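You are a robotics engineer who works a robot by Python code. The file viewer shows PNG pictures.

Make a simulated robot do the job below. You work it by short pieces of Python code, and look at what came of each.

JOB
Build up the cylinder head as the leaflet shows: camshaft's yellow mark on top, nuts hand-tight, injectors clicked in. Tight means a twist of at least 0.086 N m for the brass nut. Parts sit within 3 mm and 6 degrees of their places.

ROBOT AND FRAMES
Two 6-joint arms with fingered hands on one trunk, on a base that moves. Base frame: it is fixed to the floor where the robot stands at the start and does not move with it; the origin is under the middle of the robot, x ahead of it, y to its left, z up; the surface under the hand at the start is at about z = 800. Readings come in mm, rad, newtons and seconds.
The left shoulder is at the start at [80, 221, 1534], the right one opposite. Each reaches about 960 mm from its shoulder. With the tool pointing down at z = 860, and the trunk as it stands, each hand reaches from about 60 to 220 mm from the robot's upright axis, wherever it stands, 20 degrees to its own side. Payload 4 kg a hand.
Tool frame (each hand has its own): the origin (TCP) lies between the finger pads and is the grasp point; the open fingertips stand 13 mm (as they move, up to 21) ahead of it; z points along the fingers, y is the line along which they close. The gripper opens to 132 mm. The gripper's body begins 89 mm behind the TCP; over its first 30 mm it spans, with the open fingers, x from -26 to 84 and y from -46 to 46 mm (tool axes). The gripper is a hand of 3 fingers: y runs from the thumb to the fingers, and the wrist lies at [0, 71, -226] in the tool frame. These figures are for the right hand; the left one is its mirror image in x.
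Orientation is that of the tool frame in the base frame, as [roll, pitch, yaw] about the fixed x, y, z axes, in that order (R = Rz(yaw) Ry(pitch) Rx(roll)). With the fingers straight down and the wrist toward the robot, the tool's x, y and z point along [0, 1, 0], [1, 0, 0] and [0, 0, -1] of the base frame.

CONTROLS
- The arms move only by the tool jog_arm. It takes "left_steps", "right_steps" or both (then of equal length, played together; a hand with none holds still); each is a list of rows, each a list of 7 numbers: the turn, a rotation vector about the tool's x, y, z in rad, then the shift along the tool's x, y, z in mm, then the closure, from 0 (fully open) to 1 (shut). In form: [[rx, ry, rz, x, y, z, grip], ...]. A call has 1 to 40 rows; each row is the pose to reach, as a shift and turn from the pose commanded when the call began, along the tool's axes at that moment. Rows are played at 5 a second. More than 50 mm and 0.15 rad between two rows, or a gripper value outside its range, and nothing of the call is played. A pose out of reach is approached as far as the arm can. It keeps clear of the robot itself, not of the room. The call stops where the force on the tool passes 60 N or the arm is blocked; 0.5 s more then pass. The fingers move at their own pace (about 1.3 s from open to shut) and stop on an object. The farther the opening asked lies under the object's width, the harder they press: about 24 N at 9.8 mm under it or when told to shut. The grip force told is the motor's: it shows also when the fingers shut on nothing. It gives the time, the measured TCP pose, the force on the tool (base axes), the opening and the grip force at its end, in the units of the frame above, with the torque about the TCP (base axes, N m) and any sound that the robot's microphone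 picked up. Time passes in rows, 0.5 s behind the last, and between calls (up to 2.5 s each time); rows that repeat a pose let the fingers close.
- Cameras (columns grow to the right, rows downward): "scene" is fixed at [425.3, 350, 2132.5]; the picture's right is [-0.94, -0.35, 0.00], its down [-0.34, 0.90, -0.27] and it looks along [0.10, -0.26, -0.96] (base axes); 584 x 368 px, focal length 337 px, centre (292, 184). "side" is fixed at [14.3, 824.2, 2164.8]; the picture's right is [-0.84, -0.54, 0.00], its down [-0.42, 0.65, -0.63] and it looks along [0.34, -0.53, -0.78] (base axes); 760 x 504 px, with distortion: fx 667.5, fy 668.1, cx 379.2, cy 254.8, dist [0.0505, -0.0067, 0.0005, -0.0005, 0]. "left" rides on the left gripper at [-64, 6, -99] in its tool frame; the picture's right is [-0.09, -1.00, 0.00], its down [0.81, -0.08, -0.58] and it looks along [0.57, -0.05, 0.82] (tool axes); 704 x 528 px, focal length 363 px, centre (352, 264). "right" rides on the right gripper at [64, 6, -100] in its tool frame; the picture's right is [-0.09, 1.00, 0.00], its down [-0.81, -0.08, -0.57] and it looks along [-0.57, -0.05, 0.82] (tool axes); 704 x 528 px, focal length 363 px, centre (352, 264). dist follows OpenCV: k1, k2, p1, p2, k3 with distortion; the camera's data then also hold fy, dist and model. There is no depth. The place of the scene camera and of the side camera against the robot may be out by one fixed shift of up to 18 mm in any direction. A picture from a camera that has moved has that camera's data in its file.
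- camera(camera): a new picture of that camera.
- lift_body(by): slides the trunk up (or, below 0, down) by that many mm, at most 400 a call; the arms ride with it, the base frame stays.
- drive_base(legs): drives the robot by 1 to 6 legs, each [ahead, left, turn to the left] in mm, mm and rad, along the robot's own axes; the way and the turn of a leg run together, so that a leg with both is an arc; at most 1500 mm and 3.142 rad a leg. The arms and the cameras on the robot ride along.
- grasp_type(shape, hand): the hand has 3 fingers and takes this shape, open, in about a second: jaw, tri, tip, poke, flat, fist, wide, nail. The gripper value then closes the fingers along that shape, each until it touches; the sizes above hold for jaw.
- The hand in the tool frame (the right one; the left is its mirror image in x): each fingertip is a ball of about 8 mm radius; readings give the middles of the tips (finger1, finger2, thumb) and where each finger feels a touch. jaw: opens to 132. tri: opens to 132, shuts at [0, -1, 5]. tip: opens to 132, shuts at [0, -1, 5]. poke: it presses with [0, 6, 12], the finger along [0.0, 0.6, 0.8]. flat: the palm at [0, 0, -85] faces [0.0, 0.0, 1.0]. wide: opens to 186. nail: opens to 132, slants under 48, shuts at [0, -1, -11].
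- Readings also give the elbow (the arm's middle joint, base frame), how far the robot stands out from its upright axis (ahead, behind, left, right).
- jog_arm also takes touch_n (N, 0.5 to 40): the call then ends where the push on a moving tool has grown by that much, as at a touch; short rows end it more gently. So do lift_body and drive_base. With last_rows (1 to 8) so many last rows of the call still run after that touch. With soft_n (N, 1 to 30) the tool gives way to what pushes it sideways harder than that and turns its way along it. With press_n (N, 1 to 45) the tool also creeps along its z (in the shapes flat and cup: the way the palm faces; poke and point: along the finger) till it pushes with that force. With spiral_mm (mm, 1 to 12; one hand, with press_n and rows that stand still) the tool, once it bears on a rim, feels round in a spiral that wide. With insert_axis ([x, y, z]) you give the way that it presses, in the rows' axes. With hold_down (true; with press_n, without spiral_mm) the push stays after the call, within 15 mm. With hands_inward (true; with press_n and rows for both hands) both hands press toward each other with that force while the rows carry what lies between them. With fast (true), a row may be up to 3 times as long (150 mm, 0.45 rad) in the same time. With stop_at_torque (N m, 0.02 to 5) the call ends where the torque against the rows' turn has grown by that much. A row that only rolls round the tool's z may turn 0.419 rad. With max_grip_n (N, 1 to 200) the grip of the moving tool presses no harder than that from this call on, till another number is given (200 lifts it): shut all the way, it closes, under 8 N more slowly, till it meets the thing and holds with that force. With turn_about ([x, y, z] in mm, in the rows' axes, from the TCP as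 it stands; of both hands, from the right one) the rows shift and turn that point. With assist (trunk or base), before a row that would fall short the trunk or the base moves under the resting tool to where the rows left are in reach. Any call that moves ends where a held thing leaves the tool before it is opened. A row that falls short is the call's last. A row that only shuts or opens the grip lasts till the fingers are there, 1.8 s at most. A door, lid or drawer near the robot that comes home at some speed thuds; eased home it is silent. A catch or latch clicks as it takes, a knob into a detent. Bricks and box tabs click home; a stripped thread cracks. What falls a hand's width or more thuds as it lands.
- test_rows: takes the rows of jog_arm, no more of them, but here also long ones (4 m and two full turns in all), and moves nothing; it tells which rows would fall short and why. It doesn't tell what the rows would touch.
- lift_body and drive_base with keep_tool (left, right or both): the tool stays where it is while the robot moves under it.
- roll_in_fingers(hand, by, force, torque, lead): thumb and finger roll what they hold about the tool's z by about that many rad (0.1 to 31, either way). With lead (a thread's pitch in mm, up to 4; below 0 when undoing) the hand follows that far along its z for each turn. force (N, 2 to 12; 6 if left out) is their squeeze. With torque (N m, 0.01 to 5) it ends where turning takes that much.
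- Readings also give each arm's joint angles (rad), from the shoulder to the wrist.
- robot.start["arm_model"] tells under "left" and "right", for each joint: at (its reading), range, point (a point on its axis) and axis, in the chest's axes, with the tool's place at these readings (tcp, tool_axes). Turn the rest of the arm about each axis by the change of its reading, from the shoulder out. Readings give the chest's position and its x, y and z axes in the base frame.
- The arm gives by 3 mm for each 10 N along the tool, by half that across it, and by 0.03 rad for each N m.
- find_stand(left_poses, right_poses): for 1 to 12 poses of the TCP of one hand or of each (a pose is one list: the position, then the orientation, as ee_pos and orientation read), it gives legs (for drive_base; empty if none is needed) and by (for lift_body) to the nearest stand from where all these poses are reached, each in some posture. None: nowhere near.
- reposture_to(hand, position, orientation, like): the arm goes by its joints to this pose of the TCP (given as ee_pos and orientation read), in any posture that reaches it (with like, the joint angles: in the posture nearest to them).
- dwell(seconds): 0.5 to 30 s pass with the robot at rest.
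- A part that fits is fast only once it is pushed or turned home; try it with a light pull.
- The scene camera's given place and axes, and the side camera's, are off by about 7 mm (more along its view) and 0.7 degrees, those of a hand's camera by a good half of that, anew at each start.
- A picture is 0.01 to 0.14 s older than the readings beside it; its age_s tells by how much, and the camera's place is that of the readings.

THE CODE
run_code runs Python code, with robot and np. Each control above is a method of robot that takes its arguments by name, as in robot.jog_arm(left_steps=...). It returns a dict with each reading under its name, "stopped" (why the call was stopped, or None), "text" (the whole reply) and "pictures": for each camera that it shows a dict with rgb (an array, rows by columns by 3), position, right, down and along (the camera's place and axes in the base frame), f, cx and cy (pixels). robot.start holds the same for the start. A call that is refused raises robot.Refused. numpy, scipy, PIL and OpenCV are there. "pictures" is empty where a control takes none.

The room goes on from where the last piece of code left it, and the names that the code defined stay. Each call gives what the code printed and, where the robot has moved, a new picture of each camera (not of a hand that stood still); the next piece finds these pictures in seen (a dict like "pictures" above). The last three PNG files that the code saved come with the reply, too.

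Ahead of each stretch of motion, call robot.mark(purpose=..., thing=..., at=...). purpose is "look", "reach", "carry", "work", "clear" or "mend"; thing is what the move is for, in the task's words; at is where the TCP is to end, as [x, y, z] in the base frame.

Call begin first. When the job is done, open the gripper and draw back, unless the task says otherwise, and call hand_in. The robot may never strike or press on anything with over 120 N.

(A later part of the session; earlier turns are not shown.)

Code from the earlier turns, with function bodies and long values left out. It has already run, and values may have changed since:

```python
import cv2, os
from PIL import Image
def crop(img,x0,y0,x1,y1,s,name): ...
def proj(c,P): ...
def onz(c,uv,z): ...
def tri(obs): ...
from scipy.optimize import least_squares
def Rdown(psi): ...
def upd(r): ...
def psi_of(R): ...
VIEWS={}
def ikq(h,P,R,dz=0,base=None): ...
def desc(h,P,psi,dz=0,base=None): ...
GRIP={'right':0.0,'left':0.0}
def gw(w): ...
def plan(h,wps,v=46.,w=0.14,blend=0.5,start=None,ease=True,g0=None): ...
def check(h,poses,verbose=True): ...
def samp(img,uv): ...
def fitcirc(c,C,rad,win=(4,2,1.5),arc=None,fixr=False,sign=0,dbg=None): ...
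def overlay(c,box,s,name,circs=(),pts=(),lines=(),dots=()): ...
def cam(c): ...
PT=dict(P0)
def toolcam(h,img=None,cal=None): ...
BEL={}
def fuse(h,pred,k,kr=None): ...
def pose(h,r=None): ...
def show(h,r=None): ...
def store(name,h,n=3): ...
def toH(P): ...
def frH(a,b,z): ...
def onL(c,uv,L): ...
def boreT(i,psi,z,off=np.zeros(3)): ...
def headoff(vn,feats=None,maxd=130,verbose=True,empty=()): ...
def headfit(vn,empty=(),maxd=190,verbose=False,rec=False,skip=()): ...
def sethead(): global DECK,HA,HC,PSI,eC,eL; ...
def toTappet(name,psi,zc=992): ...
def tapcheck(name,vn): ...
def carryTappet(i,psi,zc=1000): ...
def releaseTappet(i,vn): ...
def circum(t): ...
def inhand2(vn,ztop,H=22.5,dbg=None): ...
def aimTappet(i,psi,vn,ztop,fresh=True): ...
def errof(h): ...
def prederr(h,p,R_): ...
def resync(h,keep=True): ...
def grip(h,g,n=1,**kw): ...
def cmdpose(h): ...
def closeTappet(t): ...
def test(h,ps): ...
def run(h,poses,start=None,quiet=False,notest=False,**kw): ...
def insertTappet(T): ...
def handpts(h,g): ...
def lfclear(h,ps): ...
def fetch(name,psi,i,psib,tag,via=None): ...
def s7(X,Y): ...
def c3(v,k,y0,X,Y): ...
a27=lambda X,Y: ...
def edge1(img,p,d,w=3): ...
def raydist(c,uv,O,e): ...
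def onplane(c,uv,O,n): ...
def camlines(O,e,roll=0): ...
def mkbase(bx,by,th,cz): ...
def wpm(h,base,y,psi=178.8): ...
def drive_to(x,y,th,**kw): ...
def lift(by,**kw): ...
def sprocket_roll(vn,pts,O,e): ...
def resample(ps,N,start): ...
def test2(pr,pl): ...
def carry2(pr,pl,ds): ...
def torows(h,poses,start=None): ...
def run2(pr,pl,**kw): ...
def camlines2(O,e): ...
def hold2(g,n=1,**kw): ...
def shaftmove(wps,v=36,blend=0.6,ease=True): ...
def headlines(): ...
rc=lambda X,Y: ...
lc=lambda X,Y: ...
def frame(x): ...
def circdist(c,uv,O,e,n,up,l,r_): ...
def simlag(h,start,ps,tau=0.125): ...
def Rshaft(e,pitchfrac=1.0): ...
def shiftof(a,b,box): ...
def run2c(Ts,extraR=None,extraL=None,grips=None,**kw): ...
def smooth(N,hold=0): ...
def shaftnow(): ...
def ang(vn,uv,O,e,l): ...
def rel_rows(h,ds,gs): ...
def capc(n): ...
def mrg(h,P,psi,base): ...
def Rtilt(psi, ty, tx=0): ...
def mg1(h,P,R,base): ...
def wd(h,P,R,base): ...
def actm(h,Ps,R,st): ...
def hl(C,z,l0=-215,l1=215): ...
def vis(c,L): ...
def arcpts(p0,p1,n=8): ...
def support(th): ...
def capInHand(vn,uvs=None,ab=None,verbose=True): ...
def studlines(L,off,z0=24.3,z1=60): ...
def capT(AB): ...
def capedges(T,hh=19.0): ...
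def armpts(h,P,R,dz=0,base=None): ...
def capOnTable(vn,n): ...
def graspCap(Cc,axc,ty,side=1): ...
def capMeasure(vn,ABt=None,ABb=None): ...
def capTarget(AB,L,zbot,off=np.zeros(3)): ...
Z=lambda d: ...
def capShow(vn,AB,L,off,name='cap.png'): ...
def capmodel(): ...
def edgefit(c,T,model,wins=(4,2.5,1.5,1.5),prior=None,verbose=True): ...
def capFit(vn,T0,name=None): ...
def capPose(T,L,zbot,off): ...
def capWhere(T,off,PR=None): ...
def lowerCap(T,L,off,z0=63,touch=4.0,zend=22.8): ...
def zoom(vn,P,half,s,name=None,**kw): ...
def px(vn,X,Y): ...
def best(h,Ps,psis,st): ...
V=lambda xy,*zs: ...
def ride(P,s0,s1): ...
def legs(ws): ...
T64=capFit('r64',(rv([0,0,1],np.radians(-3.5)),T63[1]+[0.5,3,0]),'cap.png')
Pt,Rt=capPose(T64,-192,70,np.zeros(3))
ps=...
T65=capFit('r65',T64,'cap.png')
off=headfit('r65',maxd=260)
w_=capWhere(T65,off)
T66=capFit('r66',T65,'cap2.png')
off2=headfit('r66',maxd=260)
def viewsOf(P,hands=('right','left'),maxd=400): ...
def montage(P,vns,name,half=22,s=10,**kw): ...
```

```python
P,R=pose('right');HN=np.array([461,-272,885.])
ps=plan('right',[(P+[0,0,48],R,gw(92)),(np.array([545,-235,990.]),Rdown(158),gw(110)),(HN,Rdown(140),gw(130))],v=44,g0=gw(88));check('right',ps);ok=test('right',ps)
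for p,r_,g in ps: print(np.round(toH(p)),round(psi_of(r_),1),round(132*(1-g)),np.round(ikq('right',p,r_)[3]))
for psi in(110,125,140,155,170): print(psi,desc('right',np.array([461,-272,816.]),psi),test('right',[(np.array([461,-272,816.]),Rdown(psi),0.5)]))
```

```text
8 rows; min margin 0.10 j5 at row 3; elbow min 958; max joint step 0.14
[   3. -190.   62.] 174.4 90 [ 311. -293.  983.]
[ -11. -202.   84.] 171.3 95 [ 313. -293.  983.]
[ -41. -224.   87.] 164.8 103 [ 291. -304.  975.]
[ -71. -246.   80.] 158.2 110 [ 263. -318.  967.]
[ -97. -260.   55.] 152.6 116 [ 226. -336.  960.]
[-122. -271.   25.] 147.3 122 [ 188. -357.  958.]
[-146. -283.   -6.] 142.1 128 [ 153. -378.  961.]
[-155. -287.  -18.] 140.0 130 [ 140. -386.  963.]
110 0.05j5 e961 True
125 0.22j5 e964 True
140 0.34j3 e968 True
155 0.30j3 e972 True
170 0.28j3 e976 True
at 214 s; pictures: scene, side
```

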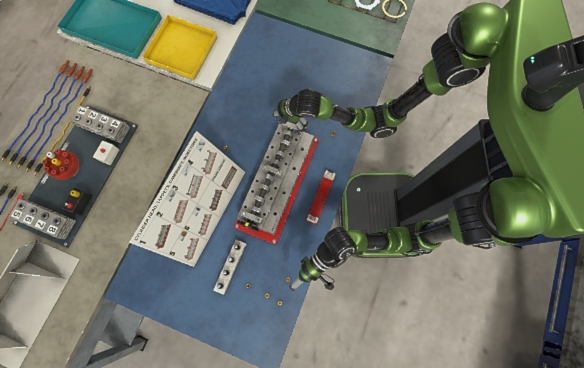

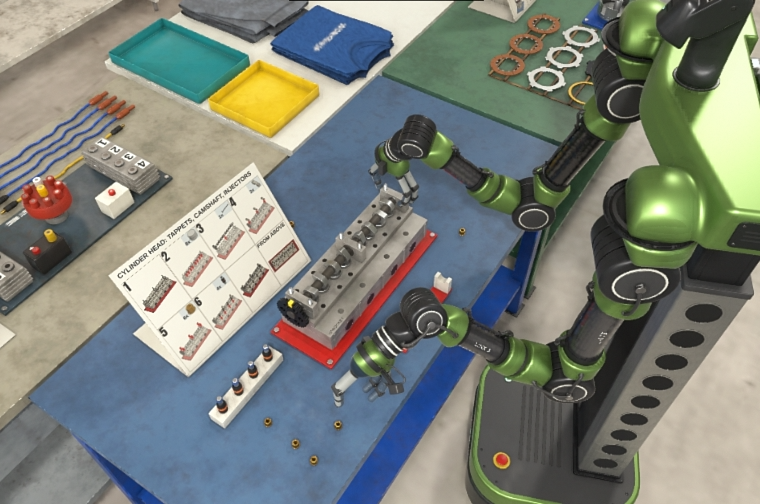

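```python
HN=np.array([461,-272,880.])
ps=plan('right',[(P+[0,0,48],R,gw(92)),(np.array([545,-235,988.]),Rdown(166),gw(110)),(HN,Rdown(155),gw(130))],v=44,g0=gw(88));check('right',ps)
robot.mark(purpose='clear',thing='cap',at=[float(x) for x in np.round(P+[0,0,48])])
r=grip('right',gw(88),1)
robot.mark(purpose='reach',thing='brass nut',at=[461,-272,816])
r=run('right',ps)
r=upd(robot.grasp_type(shape='tip',hand='right'));GRIP['right']=0.0;print(r['text'][:1200]);fuse('right',BEL['right'],np.full(3,0.2));show('right')
store('r67','right');zoom('r67',PT['nutR'],26,14,'nR.png');None
```

```text
8 rows; min margin 0.14 j3 at row 5; elbow min 959; max joint step 0.12
right t 215.5 stop: None P [ 622.74 -177.52  941.96] psi 174.72 z [-0.0147, -0.0173] inn [-0.66  0.11 -0.79] F [0.5, 0.4, -0.9] T [0.04, -0.02, -0.01] w 87.1 gf 0.0
   tips [[12.2, 52.6, 5.2], [-12.5, 52.5, 5.0], [0.3, -53.3, 3.6]] chest z 1334.8 {'left_mean force': [0.33, 0.13, -0.2], 'right_mean force': [0.23, -0.17, 1.09]}
right t 217.7 stop: None P [ 460.9  -271.56  880.28] psi 154.97 z [0.0003, 0.0024] inn [-0.14  0.62  0.39] F [-0.2, 0.0, 0.3] T [0.0, 0.02, 0.01] w 128.8 gf 0.1
   tips [[12.3, 72.7, 5.0], [-11.3, 73.0, 5.0], [0.1, -74.4, 3.9]] chest z 1335.1 {}
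clock: 218.6
left_ee_pos: [388.3, 341.9, 953.8]
left_orientation: [-2.757, -0.004, -0.475]
left_ft_force: [-0.1, 1.0, 0.2]
left_ft_torque: [0.03, 0.0, -0.05]
left_grip_width: 54.2
left_grip_force: 0.1
left_shape: jaw
left_fingertips: [[-11.8, 35.2, 5.0], [12.1, 35.0, 4.7], [0.2, -36.6, 3.3]]
left_joint angles: [0.113, -0.028, 0.0, 2.253, -0.553, -1.276, -2.644]
left_elbow: [54.5, 69.3, 961.0]
right_ee_pos: [460.8, -271.2, 880.2]
right_orientation: [3.141, 0.002, -2.008]
right_ft_force: [1.0, -0.4, 0.1]
right_ft_torque: [0.06, 0.02, 0.02]
right_grip_width: 131.0
right_grip_force: 0.0
right_shape: tip
right_fingertips: [[11.6, 74.2, 5.4], [-12.5, 74.0, 5.3], [0.1, -75.2, 3.5]]
right_joint angles: [-0.133, -0.326, 0.0, 2.424, -0.546, -1.627, -2.363]
right_elbow: [117.6, -395.9, 968.4]
trunk travel left (down, up): [-588.0, 252.0]
robot x, y, heading: [41.9, -176.8, 0.375]
stands out: [559.0, 290.0, 398.0, 310.0]
chest position: [39.7, -176.2, 1335.1]
chest axes: [[0.9313, 0.3641, -0.0012], [-0.3641, 0.9313, -0.0001], [0.0011, 0.0005, 1.0]]
right t 218.6 stop: None P [ 460.87 -271.47  880.35] psi 154.96 z [0.0004, 0.0026] inn [-0.15  0.49  0.37] F [1.0, -0.4, 0.1] T [0.06, 0.02, 0.02] w 131.0 gf 0.0
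   tips [[11.6, 74.2, 5.4], [-12.5, 74.0, 5.3], [0.1, -75.2, 3.5]] chest z 1335.1 {}
at 219 s; pictures: scene, right, side, nR.png
```

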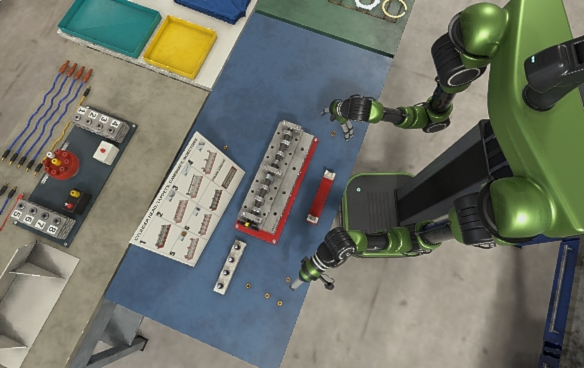

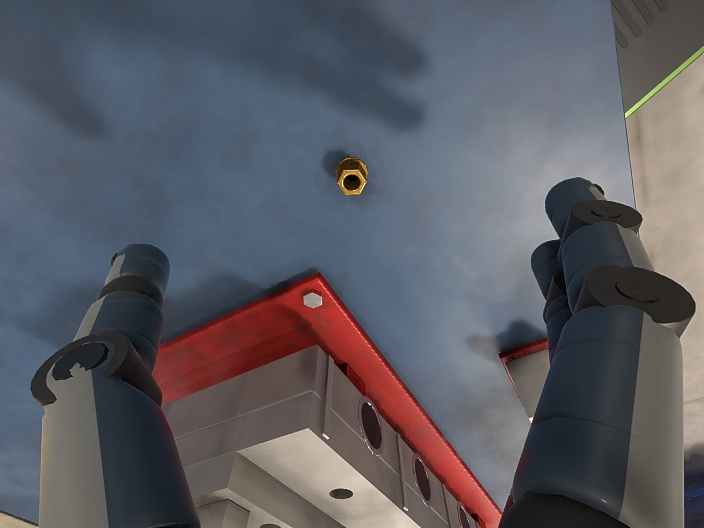

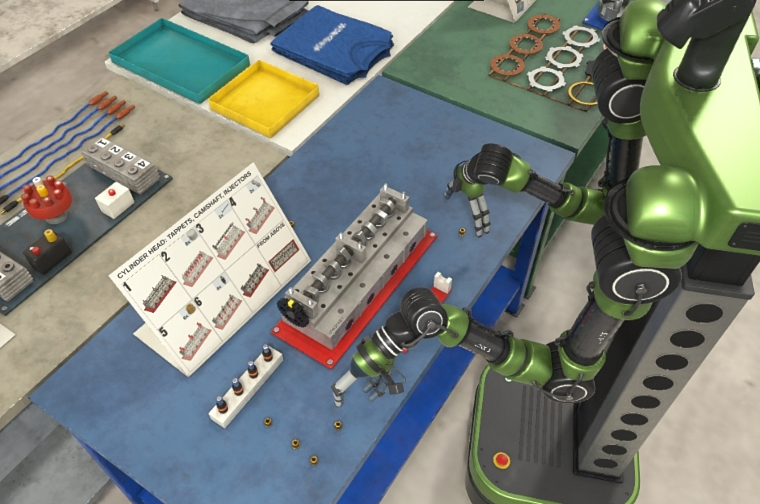

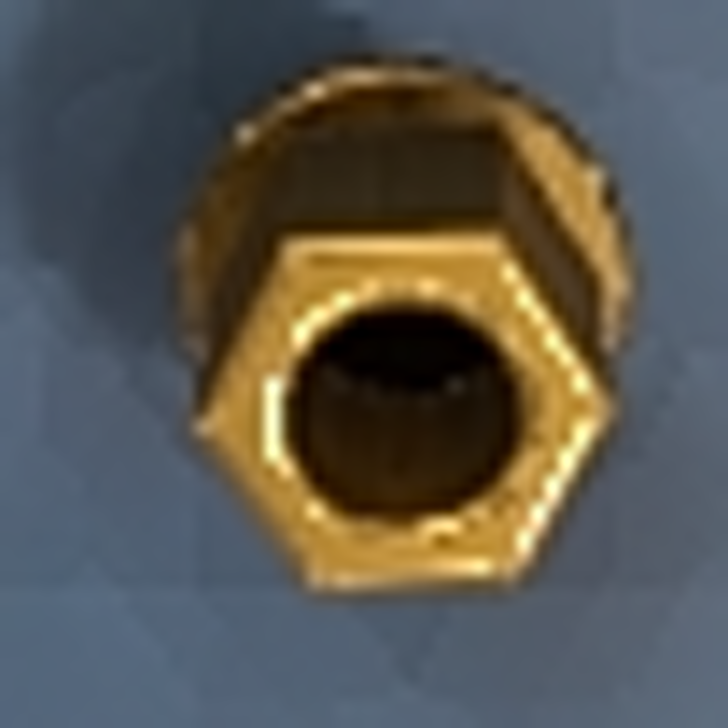

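```python
NUT=dict(R=7.5,r=4.3,H=15.0,F=8.6,t=1.6)
def nutmodel(R0,cpos,o,flange=True,N=NUT):
    """frame: origin top centre, z down, y along a flat's normal"""
    E=[]
    for k in range(6):
        a0=np.radians(60*k);a1=a0+np.pi/3;A_=N['R']*np.array([np.cos(a0),np.sin(a0),0]);B_=N['R']*np.array([np.cos(a1),np.sin(a1),0])
        for t in np.linspace(.2,.8,5): E.append((A_+(B_-A_)*t,(B_-A_)/np.linalg.norm(B_-A_),'hex'))
    for t in np.linspace(0,2*np.pi,24,endpoint=False): E.append((np.array([N['r']*np.cos(t),N['r']*np.sin(t),0]),np.array([-np.sin(t),np.cos(t),0]),'hole'))
    if flange:
        v=R0.T@(cpos-o);a=np.arctan2(v[1],v[0])
        for t in a+np.radians(np.linspace(-75,75,18)): E.append((np.array([N['F']*np.cos(t),N['F']*np.sin(t),N['H']]),np.array([-np.sin(t),np.cos(t),0]),'fl'))
    return np.array([e[0] for e in E]),np.array([e[1] for e in E]),[e[2] for e in E]
def nutlines(T,N=NUT):
    R,o=T;t=np.linspace(0,2*np.pi,40);a=np.radians(np.arange(0,361,60))
    L=[np.c_[N['R']*np.cos(a),N['R']*np.sin(a),0*a],np.c_[N['r']*np.cos(t),N['r']*np.sin(t),0*t],np.c_[N['F']*np.cos(t),N['F']*np.sin(t),0*t+N['H']]]
    return [o+l@R.T for l in L]
def gold(img): 
    f=img.astype(float);return f[...,0]-f[...,2]
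def hexyaw(c,C,N=NUT):
    """turn of the flats' normal (mod 60) and centre by matching the bright top face"""
    best=None;G_=c['rgb'].astype(float)
    for psi in np.arange(0,60,2.):
        X,Tg,tg=nutmodel(Rdown(psi),c['position'],C,False);X=X[:30];R=Rdown(psi);nr=np.c_[Tg[:30,1],-Tg[:30,0],np.zeros(30)]
        nr*=np.sign((nr*X).sum(1))[:,None]
        i=samp(c['rgb'],proj(c,C+(X-0.6*nr)@R.T));o=samp(c['rgb'],proj(c,C+(X+0.6*nr)@R.T));s=(i[:,0]-o[:,0]).mean()
        if best is None or s>best[0]: best=(s,psi)
    return best[1]
c=cam('r67');f=fitcirc(c,np.array([461.5,-271,816.]),4.3,win=(5,2.5,1.5),sign=1);print(f)
psn=hexyaw(c,f[0]);print(psn)
u0=proj(c,PT['nutR'])[0].astype(int)-26
pxx=lambda X,Y:(np.array([X,Y])+.5)/14+u0
Q=np.array([onz(c,pxx(*p),816) for p in[(283,236),(503,232),(620,408),(520,588),(308,595),(192,428)]]);m_=Q.mean(0);print(m_,np.linalg.norm((Q-m_)[:,:2],axis=1),np.round(np.degrees(np.arctan2((Q-m_)[:,1],(Q-m_)[:,0]))%60,1))
for zb in(801.3,803):
  Qf=np.array([onz(c,pxx(*p),zb) for p in[(172,290),(235,130),(400,55),(560,120),(637,290)]]);s_=least_squares(lambda x:np.linalg.norm(Qf[:,:2]-x[:2],axis=1)-x[2],[461,-272,8]);print(zb,s_.x)
for zt in(813,815,817,819): print(zt,onz(c,pxx(403,412),zt))
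```

```text
(array([ 460.02, -271.39,  816.  ]), np.float64(4.186871213249314), 0.12034188840867786, 72)
4.0
[ 460.02 -271.29  816.  ] [7.76 7.51 7.55 7.67 7.56 7.46] [31.9 32.8 32.1 32.2 32.4 32.7]
801.3 [ 460.55 -270.48    8.7 ]
803 [ 460.21 -271.05    8.62]
813 [ 460.61 -270.41  813.  ]
815 [ 460.18 -271.12  815.  ]
817 [ 459.76 -271.83  817.  ]
819 [ 459.33 -272.55  819.  ]
at 219 s; pictures: none, as the robot has not moved
```

```python
NUT.update(H=13.2,r=4.2)
NC=np.array([460.2,-271.1,815.3])
for psi in(122,176,179,182): print(psi,[desc('right',np.r_[NC[:2],z],psi) for z in(816,835,900)])
Rg=Rdown(179.5)
ps=plan('right',[(np.r_[NC[:2],833],Rg,gw(26))],v=12,w=0.1);check('right',ps)
r=run('right',ps);store('r68','right')
```

```text
122 ['0.18j5 e963', '0.14j5 e962', 'X']
176 ['0.27j3 e978', '0.22j3 e977', '0.07j3 e969']
179 ['0.27j3 e979', '0.22j3 e977', '0.07j3 e969']
182 ['0.22j6 e979', '0.21j6 e978', '0.06j3 e970']
6 rows; min margin 0.16 j3 at row 0; elbow min 969; max joint step 0.09
right t 220.4 stop: None P [ 459.75 -272.08  833.11] psi 179.42 z [-0.0012, -0.0019] inn [-0.93 -2.03  0.22] F [-0.8, 0.4, -0.1] T [0.0, -0.01, 0.0] w 29.5 gf 0.0
   tips [[12.0, 24.2, 5.3], [-12.3, 24.0, 5.4], [-0.1, -23.6, 4.2]] chest z 1335.1 {}
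at 220 s; pictures: scene, right, side
```

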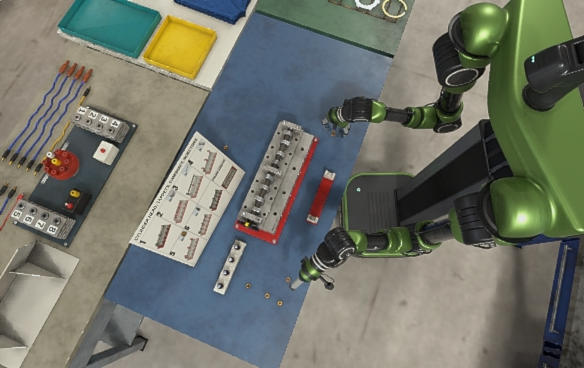

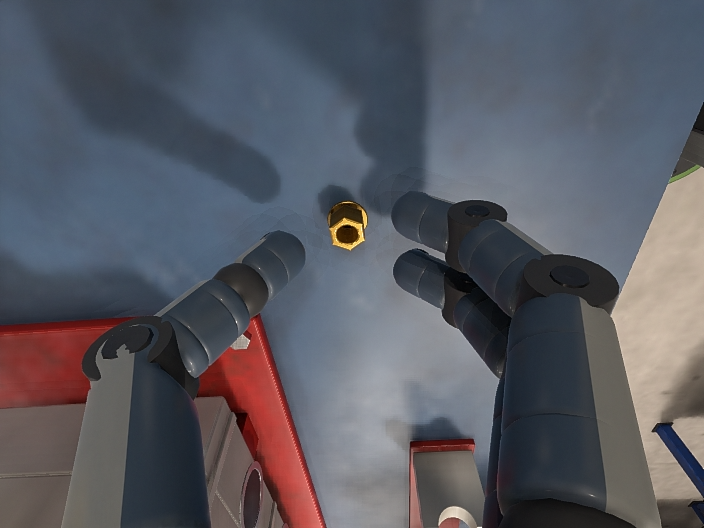

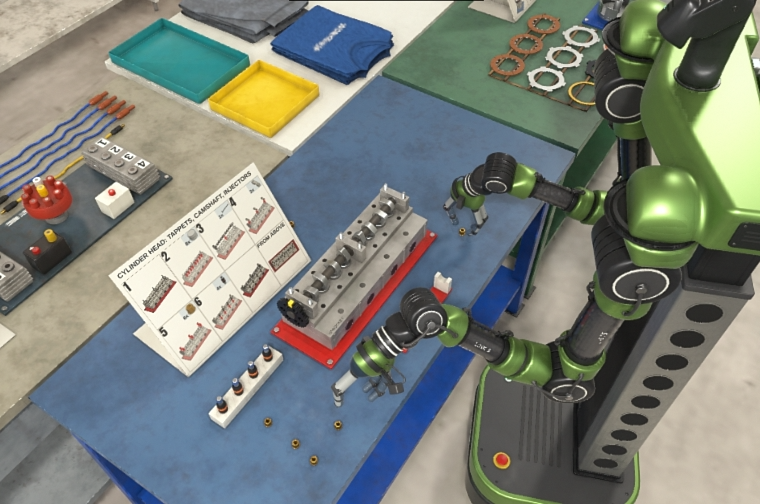

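```python
def nutOnTable(vn,C,zt=815.3,win=5):
    c=cam(vn);f=fitcirc(c,np.r_[C[:2],zt],4.2,win=(win,2.5,1.5),sign=1);psn=hexyaw(c,f[0]);R0=Rdown(psn)
    pri=lambda R,o:np.r_[R[:2,2]/0.002,(o[2]-zt)/0.3]
    T=edgefit(c,(R0,f[0]),nutmodel(R0,c['position'],f[0]),wins=(2,1.5),prior=pri)
    print(vn,'hole',f[0],'r %.2f'%f[1],'fit',T[1],'flats at %.1f'%(psi_of(T[0])%60));return T
Tn=nutOnTable('r68',NC)
zoom('r68',Tn[1]-[0,0,5],30,14,'nR.png',lines=nutlines(Tn))
c=cam('r68');c0=cam('r67');f0=fitcirc(c0,NC,4.2,sign=1);f1=fitcirc(c,NC,4.2,sign=1);print(tri([(c0,proj(c0,f0[0])[0]),(c,proj(c,f1[0])[0])]))
r=robot.camera(camera='right');print(r['text'][:600])
```

```text
{np.str_('hex'): (29, 0.17), np.str_('hole'): (22, -0.87), np.str_('fl'): (15, 0.06)}
r68 hole [ 460.82 -270.6   815.3 ] r 4.37 fit [ 461.32 -266.27  807.81] flats at 0.6
(array([ 460.48, -270.96,  815.45]), [np.float64(0.39170013980117163), np.float64(0.3917001398012134)])
taken
at 220 s; pictures: nR.png
```

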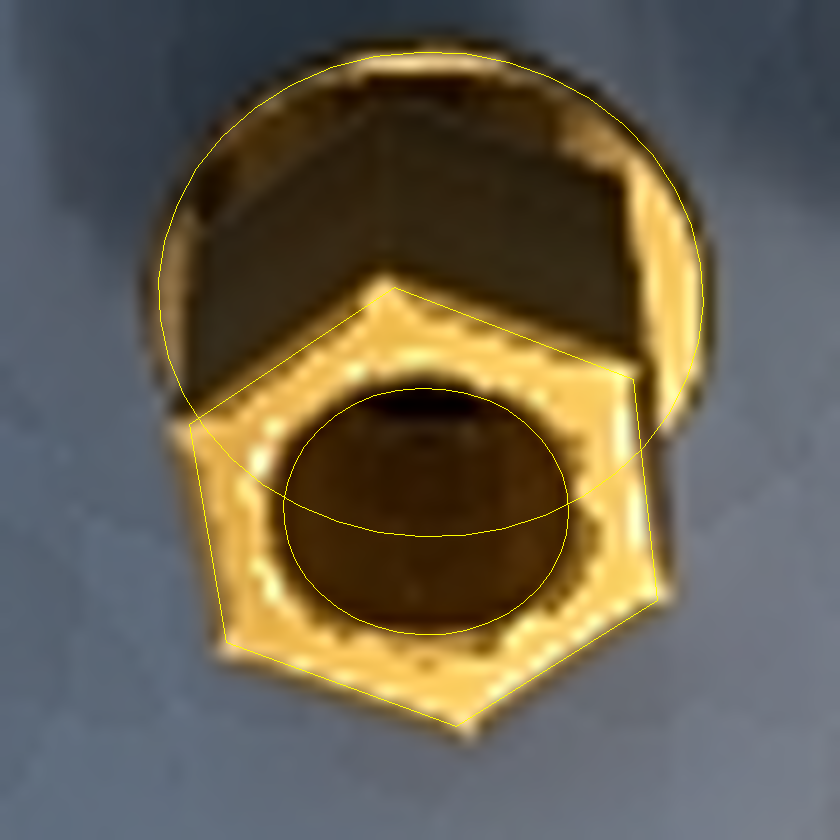

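```python
NC=np.array([460.8,-270.7,815.4]);Rg=Rdown(180.5)
G=np.r_[NC[:2],816.5]-2.5*Rg[:,1]
r=run('right',plan('right',[(G,Rg,gw(22))],v=7,ease=False))
store('r69','right')
r=grip('right',1.0,1,max_grip_n=6);store('r70','right')
for vn in('r69','r70'):
    c=toolcam('right',VIEWS[vn]['rgb']);f=fitcirc(c,np.array([0,3,1.0]),4.3,win=(8,3,1.5),sign=1);print(vn,f)
crop(VIEWS['r70']['rgb'],250,160,470,330,6,'nR.png')
```

```text
right t 221.6 stop: None P [ 463.31 -270.57  816.44] psi -179.48 z [-0.0, -0.0005] inn [ 0.07  0.55 -0.32] F [0.2, 0.6, 0.1] T [0.02, 0.0, 0.0] w 21.0 gf 0.0
   tips [[11.3, 19.4, 5.1], [-12.3, 18.5, 4.8], [0.0, -19.2, 4.6]] chest z 1335.1 {}
right t 223.0 stop: None P [ 463.3  -270.51  816.44] psi -179.46 z [-0.0, -0.0008] inn [-0.13  0.4   0.06] F [0.8, 0.6, 1.0] T [-0.02, 0.0, 0.02] w 0.3 gf 4.4
   tips [[12.1, 10.7, 5.0], [-11.9, 8.0, 4.9], [0.0, -9.4, 3.4]] chest z 1335.1 {'left_mean force': [-0.05, 0.1, 0.16], 'right_mean force': [0.0, -0.24, 0.35], 'right_touch': [[6.1, 6.4, 6.4], [-6.1, 6.8, 7.8], [0.2, -2.3, 4.4]]}
r69 (array([0.39, 3.36, 1.  ]), np.float64(4.430906414227338), 0.24395351012049923, 66)
r70 (array([0.18, 3.1 , 1.  ]), np.float64(4.638620480013506), 0.23759059496570492, 71)
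at 223 s; pictures: scene, right, side, nR.png
```

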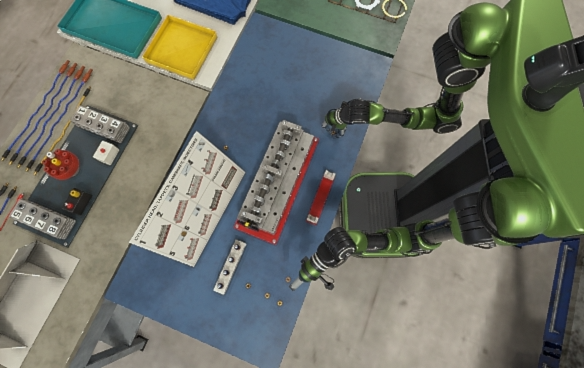

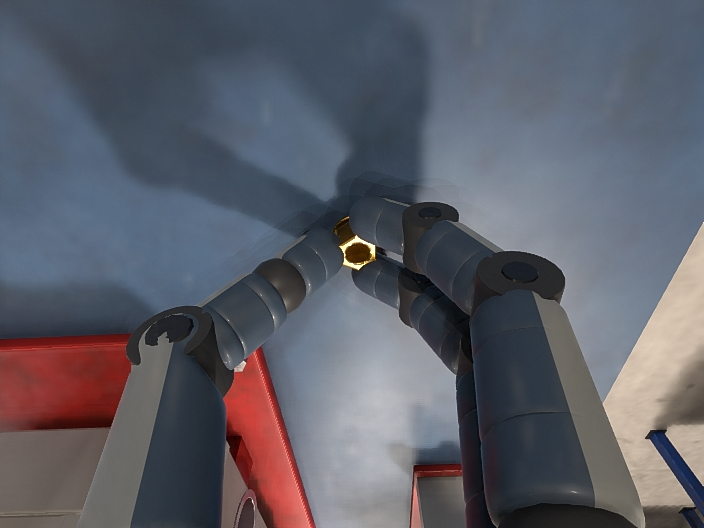

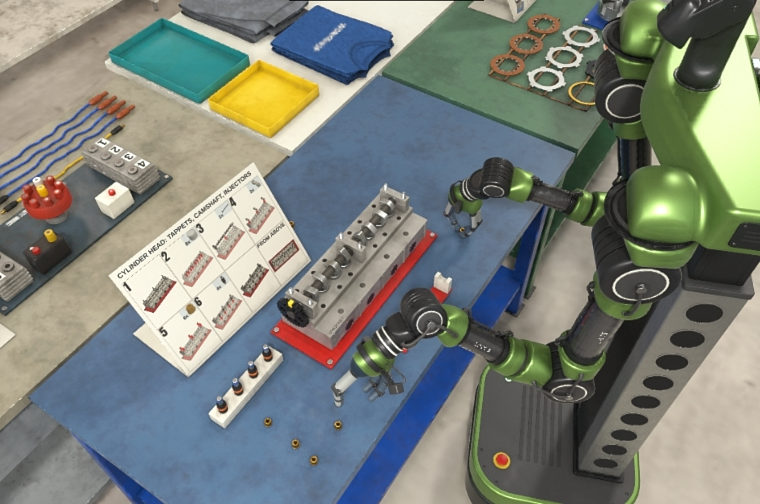

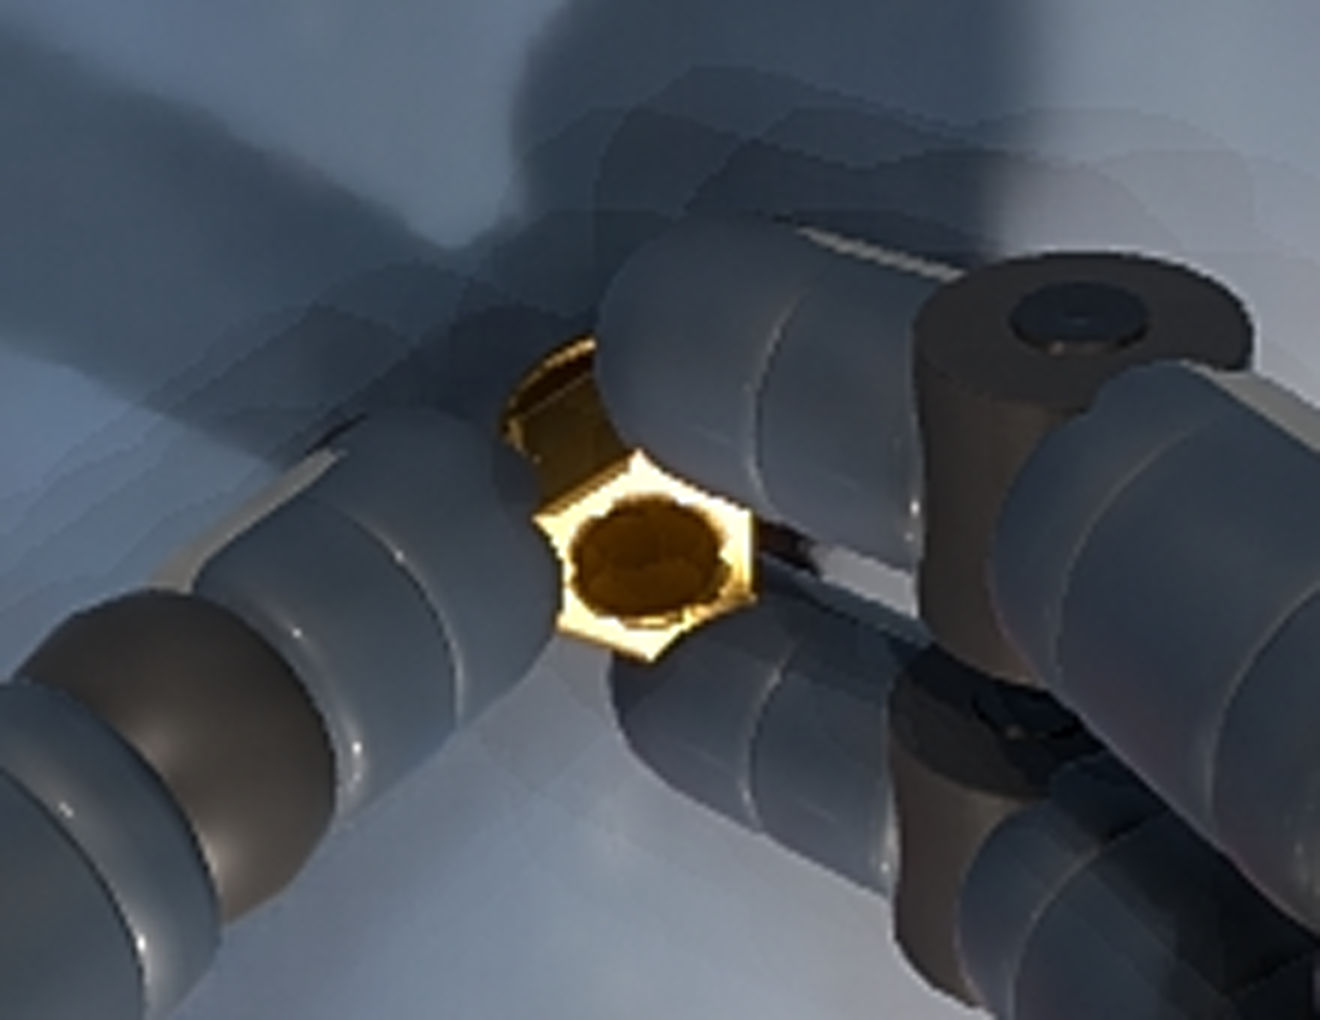

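```python
c=toolcam('right',VIEWS['r70']['rgb'])
for nm,uv,xs in(('f1 DIP',(429.5,213),(20,22,24)),('f1 PIP',(520,271),(22,24,26)),('f2 DIP',(421,282),(-4,-2,0)),('th PIP',(170,327),(10,12,14))):
    print(nm,[np.round(onplane(c,uv,np.array([x,0,0.]),np.array([1.,0,0])),1).tolist() for x in xs])
print('th DIP',onplane(c,(280,283),np.array([0,0,0.]),np.array([1.,0,0])))
for C in(-27,27):
    print(C,[(psi,desc('right',frH(C,192,z),psi)) for psi in(110,125,140,180,205,215,225) for z in(70,)])
NT=np.array([0.2,3.4,1.0])
def nutPose(NT,C,L,zbot,psi,off=np.zeros(3)):
    R=Rdown(psi);return frH(C,L,zbot+14.0)+off-R@NT,R
Pt,Rt=nutPose(NT,-27,192,67,200);P,R=pose('right');g=1.0
ps=plan('right',[(P+[0,0,20],R,g),(np.array([497,-195,935.]),Rdown(182),g),(np.array([545,-40,997.]),Rdown(188),g),(Pt+[-8,-30,13],Rdown(198),g),(Pt,Rt,g)],v=46)
check('right',ps);print(test('right',ps))
for p,r_,g in ps: print(np.round(toH(p)),round(psi_of(r_),1),np.round(toH(ikq('right',p,r_)[3])))
```

```text
f1 DIP [[20.0, 25.2, -10.5], [22.0, 24.5, -14.3], [24.0, 23.8, -18.1]]
f1 PIP [[22.0, 38.3, -43.1], [24.0, 37.0, -45.6], [26.0, 35.7, -48.2]]
f2 DIP [[-4.0, 22.9, -11.7], [-2.0, 22.5, -14.2], [0.0, 22.1, -16.8]]
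th PIP [[10.0, -43.1, -39.9], [12.0, -41.4, -42.0], [14.0, -39.7, -44.2]]
th DIP [  0.   -22.29 -12.02]
-27 [(110, 'X'), (125, 'X'), (140, '0.27j5 e1211'), (180, '0.52j5 e1129'), (205, '0.39j6 e1106'), (215, '0.21j6 e1100'), (225, '0.03j6 e1097')]
27 [(110, 'X'), (125, 'X'), (140, 'X'), (180, '0.65j5 e1168'), (205, '0.36j6 e1139'), (215, '0.16j6 e1133'), (225, 'X')]
14 rows; min margin 0.17 j3 at row 2; elbow min 959; max joint step 0.21
True
[-150. -278.  -63.] -179.3 [-521. -420.   71.]
[-140. -255.  -28.] -178.9 [-488. -410.   63.]
[-129. -229.    6.] -178.4 [-449. -392.   57.]
[-118. -198.   34.] -177.5 [-412. -366.   56.]
[-107. -159.   52.] -176.1 [-380. -338.   60.]
[ -95. -120.   68.] -174.5 [-353. -308.   68.]
[-84. -80.  83.] -173.0 [-330. -277.   80.]
[-73. -38.  93.] -171.3 [-314. -248.   94.]
[-64.   5.  94.] -169.3 [-302. -223.  109.]
[-55.  48.  94.] -167.3 [-292. -198.  126.]
[-46.  92.  95.] -165.3 [-283. -172.  147.]
[-37. 135.  94.] -163.3 [-274. -147.  172.]
[-28. 177.  88.] -161.0 [-266. -123.  200.]
[-24. 193.  82.] -160.0 [-263. -114.  212.]
at 223 s; pictures: scene, side
```

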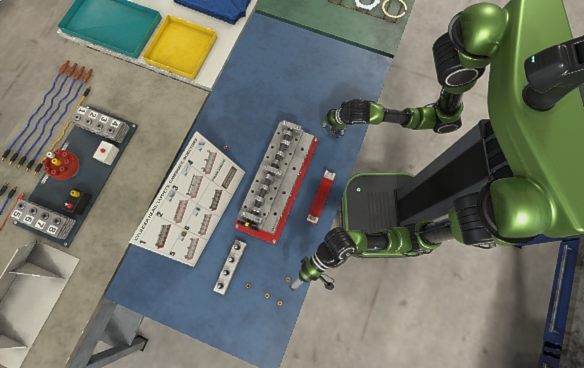

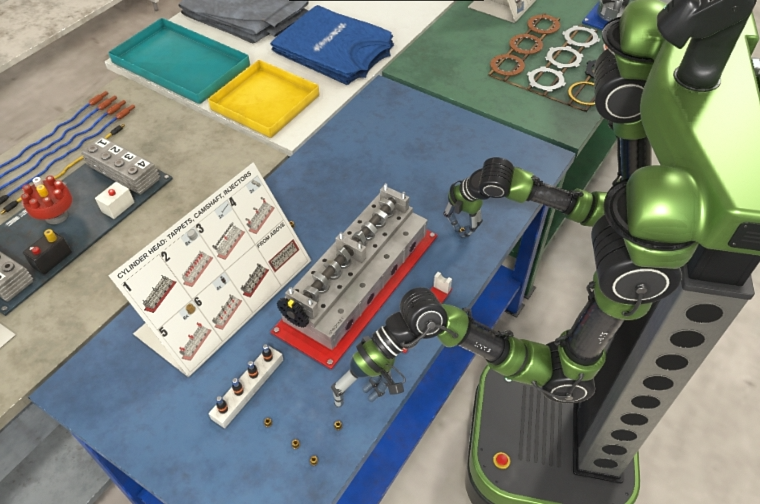

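```python
Pt,Rt=nutPose(NT,-27,192,67,205);P,R=pose('right');g=1.0
ps=plan('right',[(P+[0,0,20],R,g),(np.array([497,-195,935.]),Rdown(183),g),(np.array([545,-40,997.]),Rdown(191),g),(Pt+[-8,-30,13],Rdown(203),g),(Pt,Rt,g)],v=46)
robot.mark(purpose='carry',thing='brass nut',at=[float(x) for x in np.round(Pt-[0,0,12])])
r=run('right',ps);store('r71','right');off=headfit('r71',maxd=260,verbose=True)
c=toolcam('right',VIEWS['r71']['rgb']);f=fitcirc(c,NT,4.3,win=(5,2.5,1.5),sign=1);print(f)
c=cam('r71');overlay(c,(250,150,470,330),6,'nR.png',lines=studlines(192,off if off is not None else np.zeros(3),43.3,61.2));None
```

```text
right t 227.1 stop: None P [602.07 205.91 985.  ] psi -155.05 z [-0.0008, -0.0006] inn [-0.05 -0.26 -0.19] F [-0.3, 0.4, -0.1] T [0.02, -0.03, 0.01] w 0.1 gf 5.6
   tips [[12.2, 8.5, 5.5], [-11.9, 8.0, 4.9], [0.0, -9.4, 3.4]] chest z 1335.3 {'right_touch': [[6.0, 6.0, 5.9], [-5.8, 4.4, 6.9], [0.1, -3.4, 4.8]]}
   headfit [-0.43 -0.27  0.22] yaw -0.02 deg ['h6a', 'h6b', 'i4'] rms 0.06 [[-0.001551955052974563, 0.04382797216612744], [-0.040128690373251175, -0.10934930295343293], [0.03086073264637434, 0.06043475438508494]]
(array([0.56, 3.02, 1.  ]), np.float64(4.557233074053874), 0.3950826937459236, 63)
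at 227 s; pictures: scene, right, side, nR.png
```

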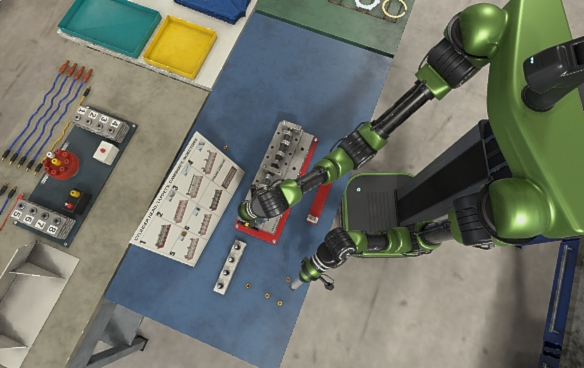

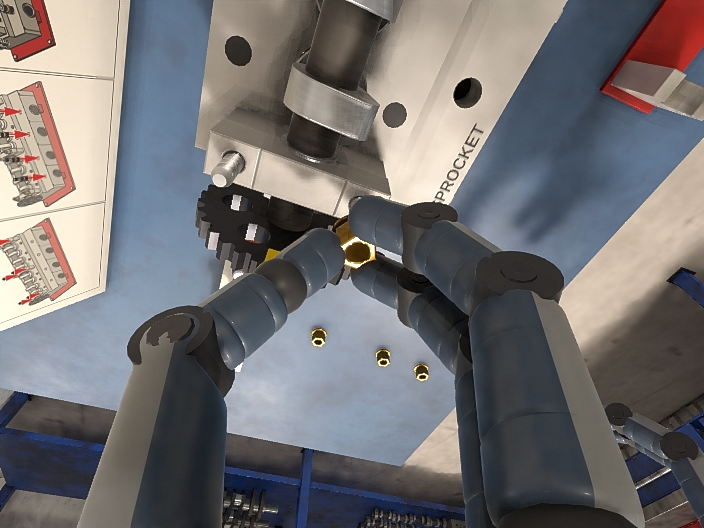

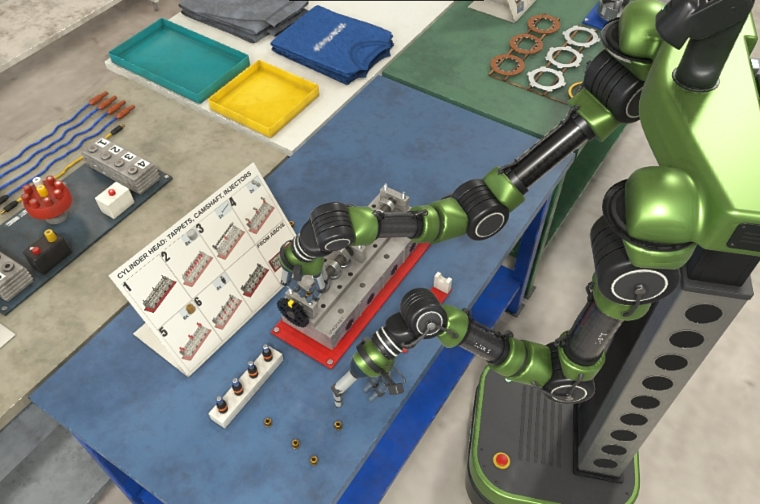

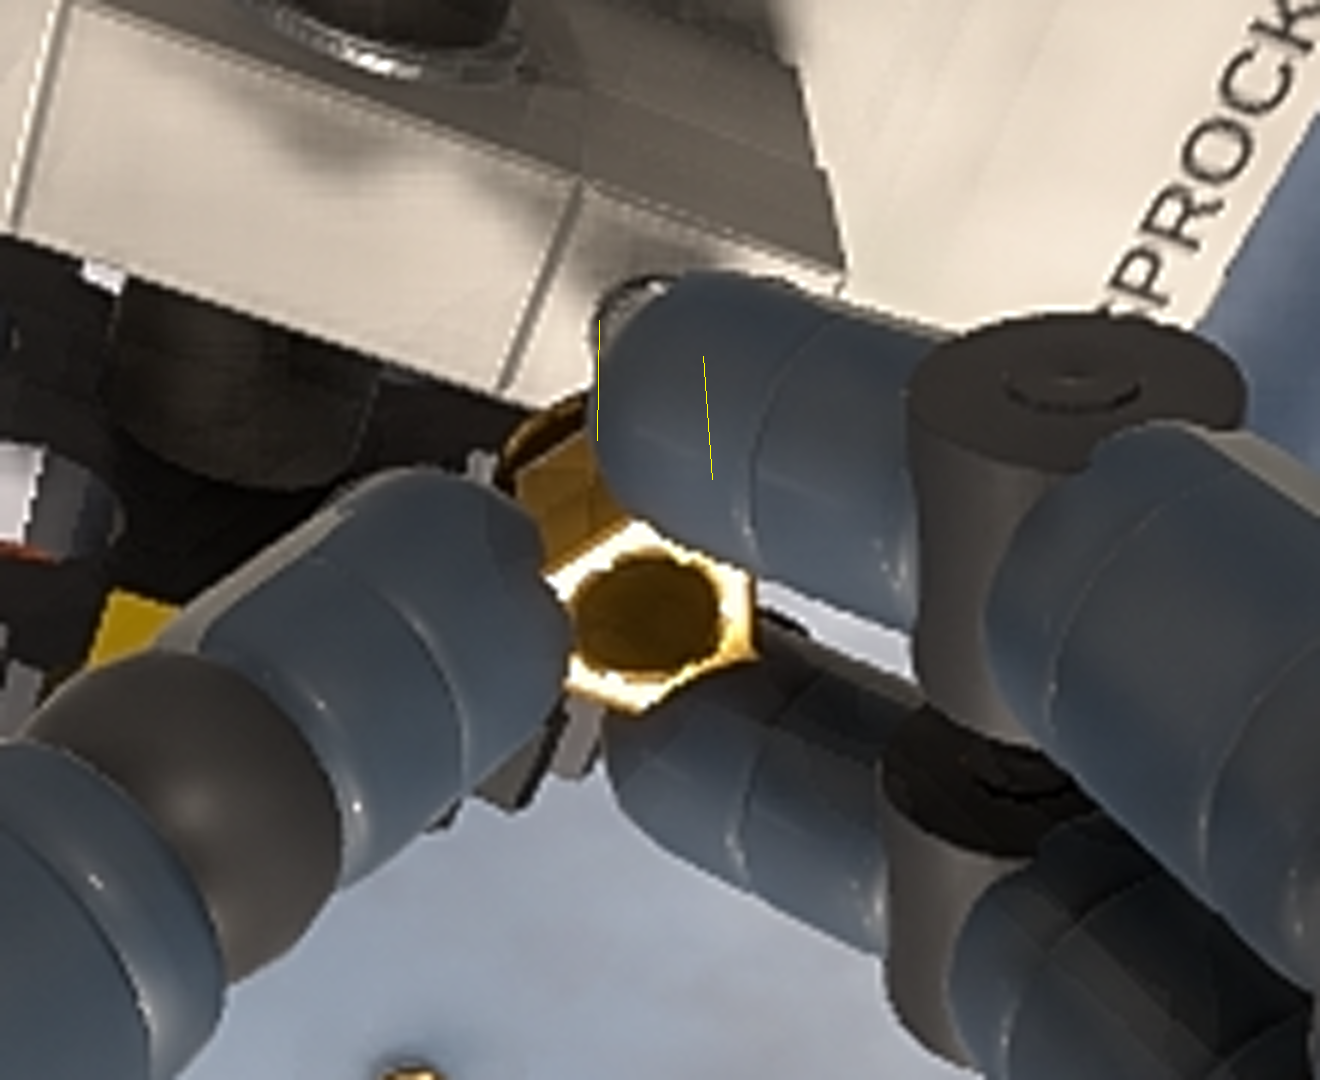

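```python
NT=np.array([0.2,3.0,1.4])
def nutWhere(h,NT,off):
    P,R=pose(h);return toH(P+R@(NT+[0,0,14.])-off)
print(nutWhere('right',NT,off))
ps=[(*nutPose(NT,-27,192.2,z,205,off),1.0) for z in(64.5,62,59.5,57,54.5,52,49.5,47,44.5,42.5)]
r=run('right',ps,touch_n=2.5);print('nut bottom',nutWhere('right',NT,off))
store('r72','right');off2=headfit('r72',maxd=260);print(nutWhere('right',NT,off2))
c=toolcam('right',VIEWS['r72']['rgb']);f=fitcirc(c,NT,4.3,win=(5,2.5,1.5),sign=1);print(f)
crop(VIEWS['r72']['rgb'],250,150,470,330,6,'nR.png')
```

```text
[-26.27 192.26  66.25]
right t 228.7 stop: stopped in row 6 (right hand): the force on the tool changed by as much as was asked; the commanded pose now lies on the row's line, as far along as the tool got P [601.15 205.9  977.95] psi -155.01 z [-0.0006, -0.0005] inn [-0.16 -0.19 -0.16] F [-0.8, -0.5, -0.2] T [0.01, 0.0, 0.01] w 0.1 gf 6.3
   tips [[12.0, 8.8, 6.5], [-11.9, 8.0, 4.9], [0.0, -9.4, 3.4]] chest z 1335.2 {'right_touch': [[5.2, 6.0, 6.7], [-5.9, 5.1, 9.0], [0.2, -2.5, 5.0]], 'stopped in row 6 (right hand)': "the force on the tool changed by as much as was asked; the commanded pose now lies on the row's line, as far along as the tool got"}
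nut bottom [-27.17 192.23  59.21]
   headfit [-0.19 -0.01  0.48] yaw 0.02 deg ['h6a', 'h6b', 'i4'] rms 0.06 
[-27.41 191.97  58.95]
(array([0.37, 2.82, 1.4 ]), np.float64(4.649795110182438), 0.3350844626235931, 64)
at 229 s; pictures: scene, right, side, nR.png
```

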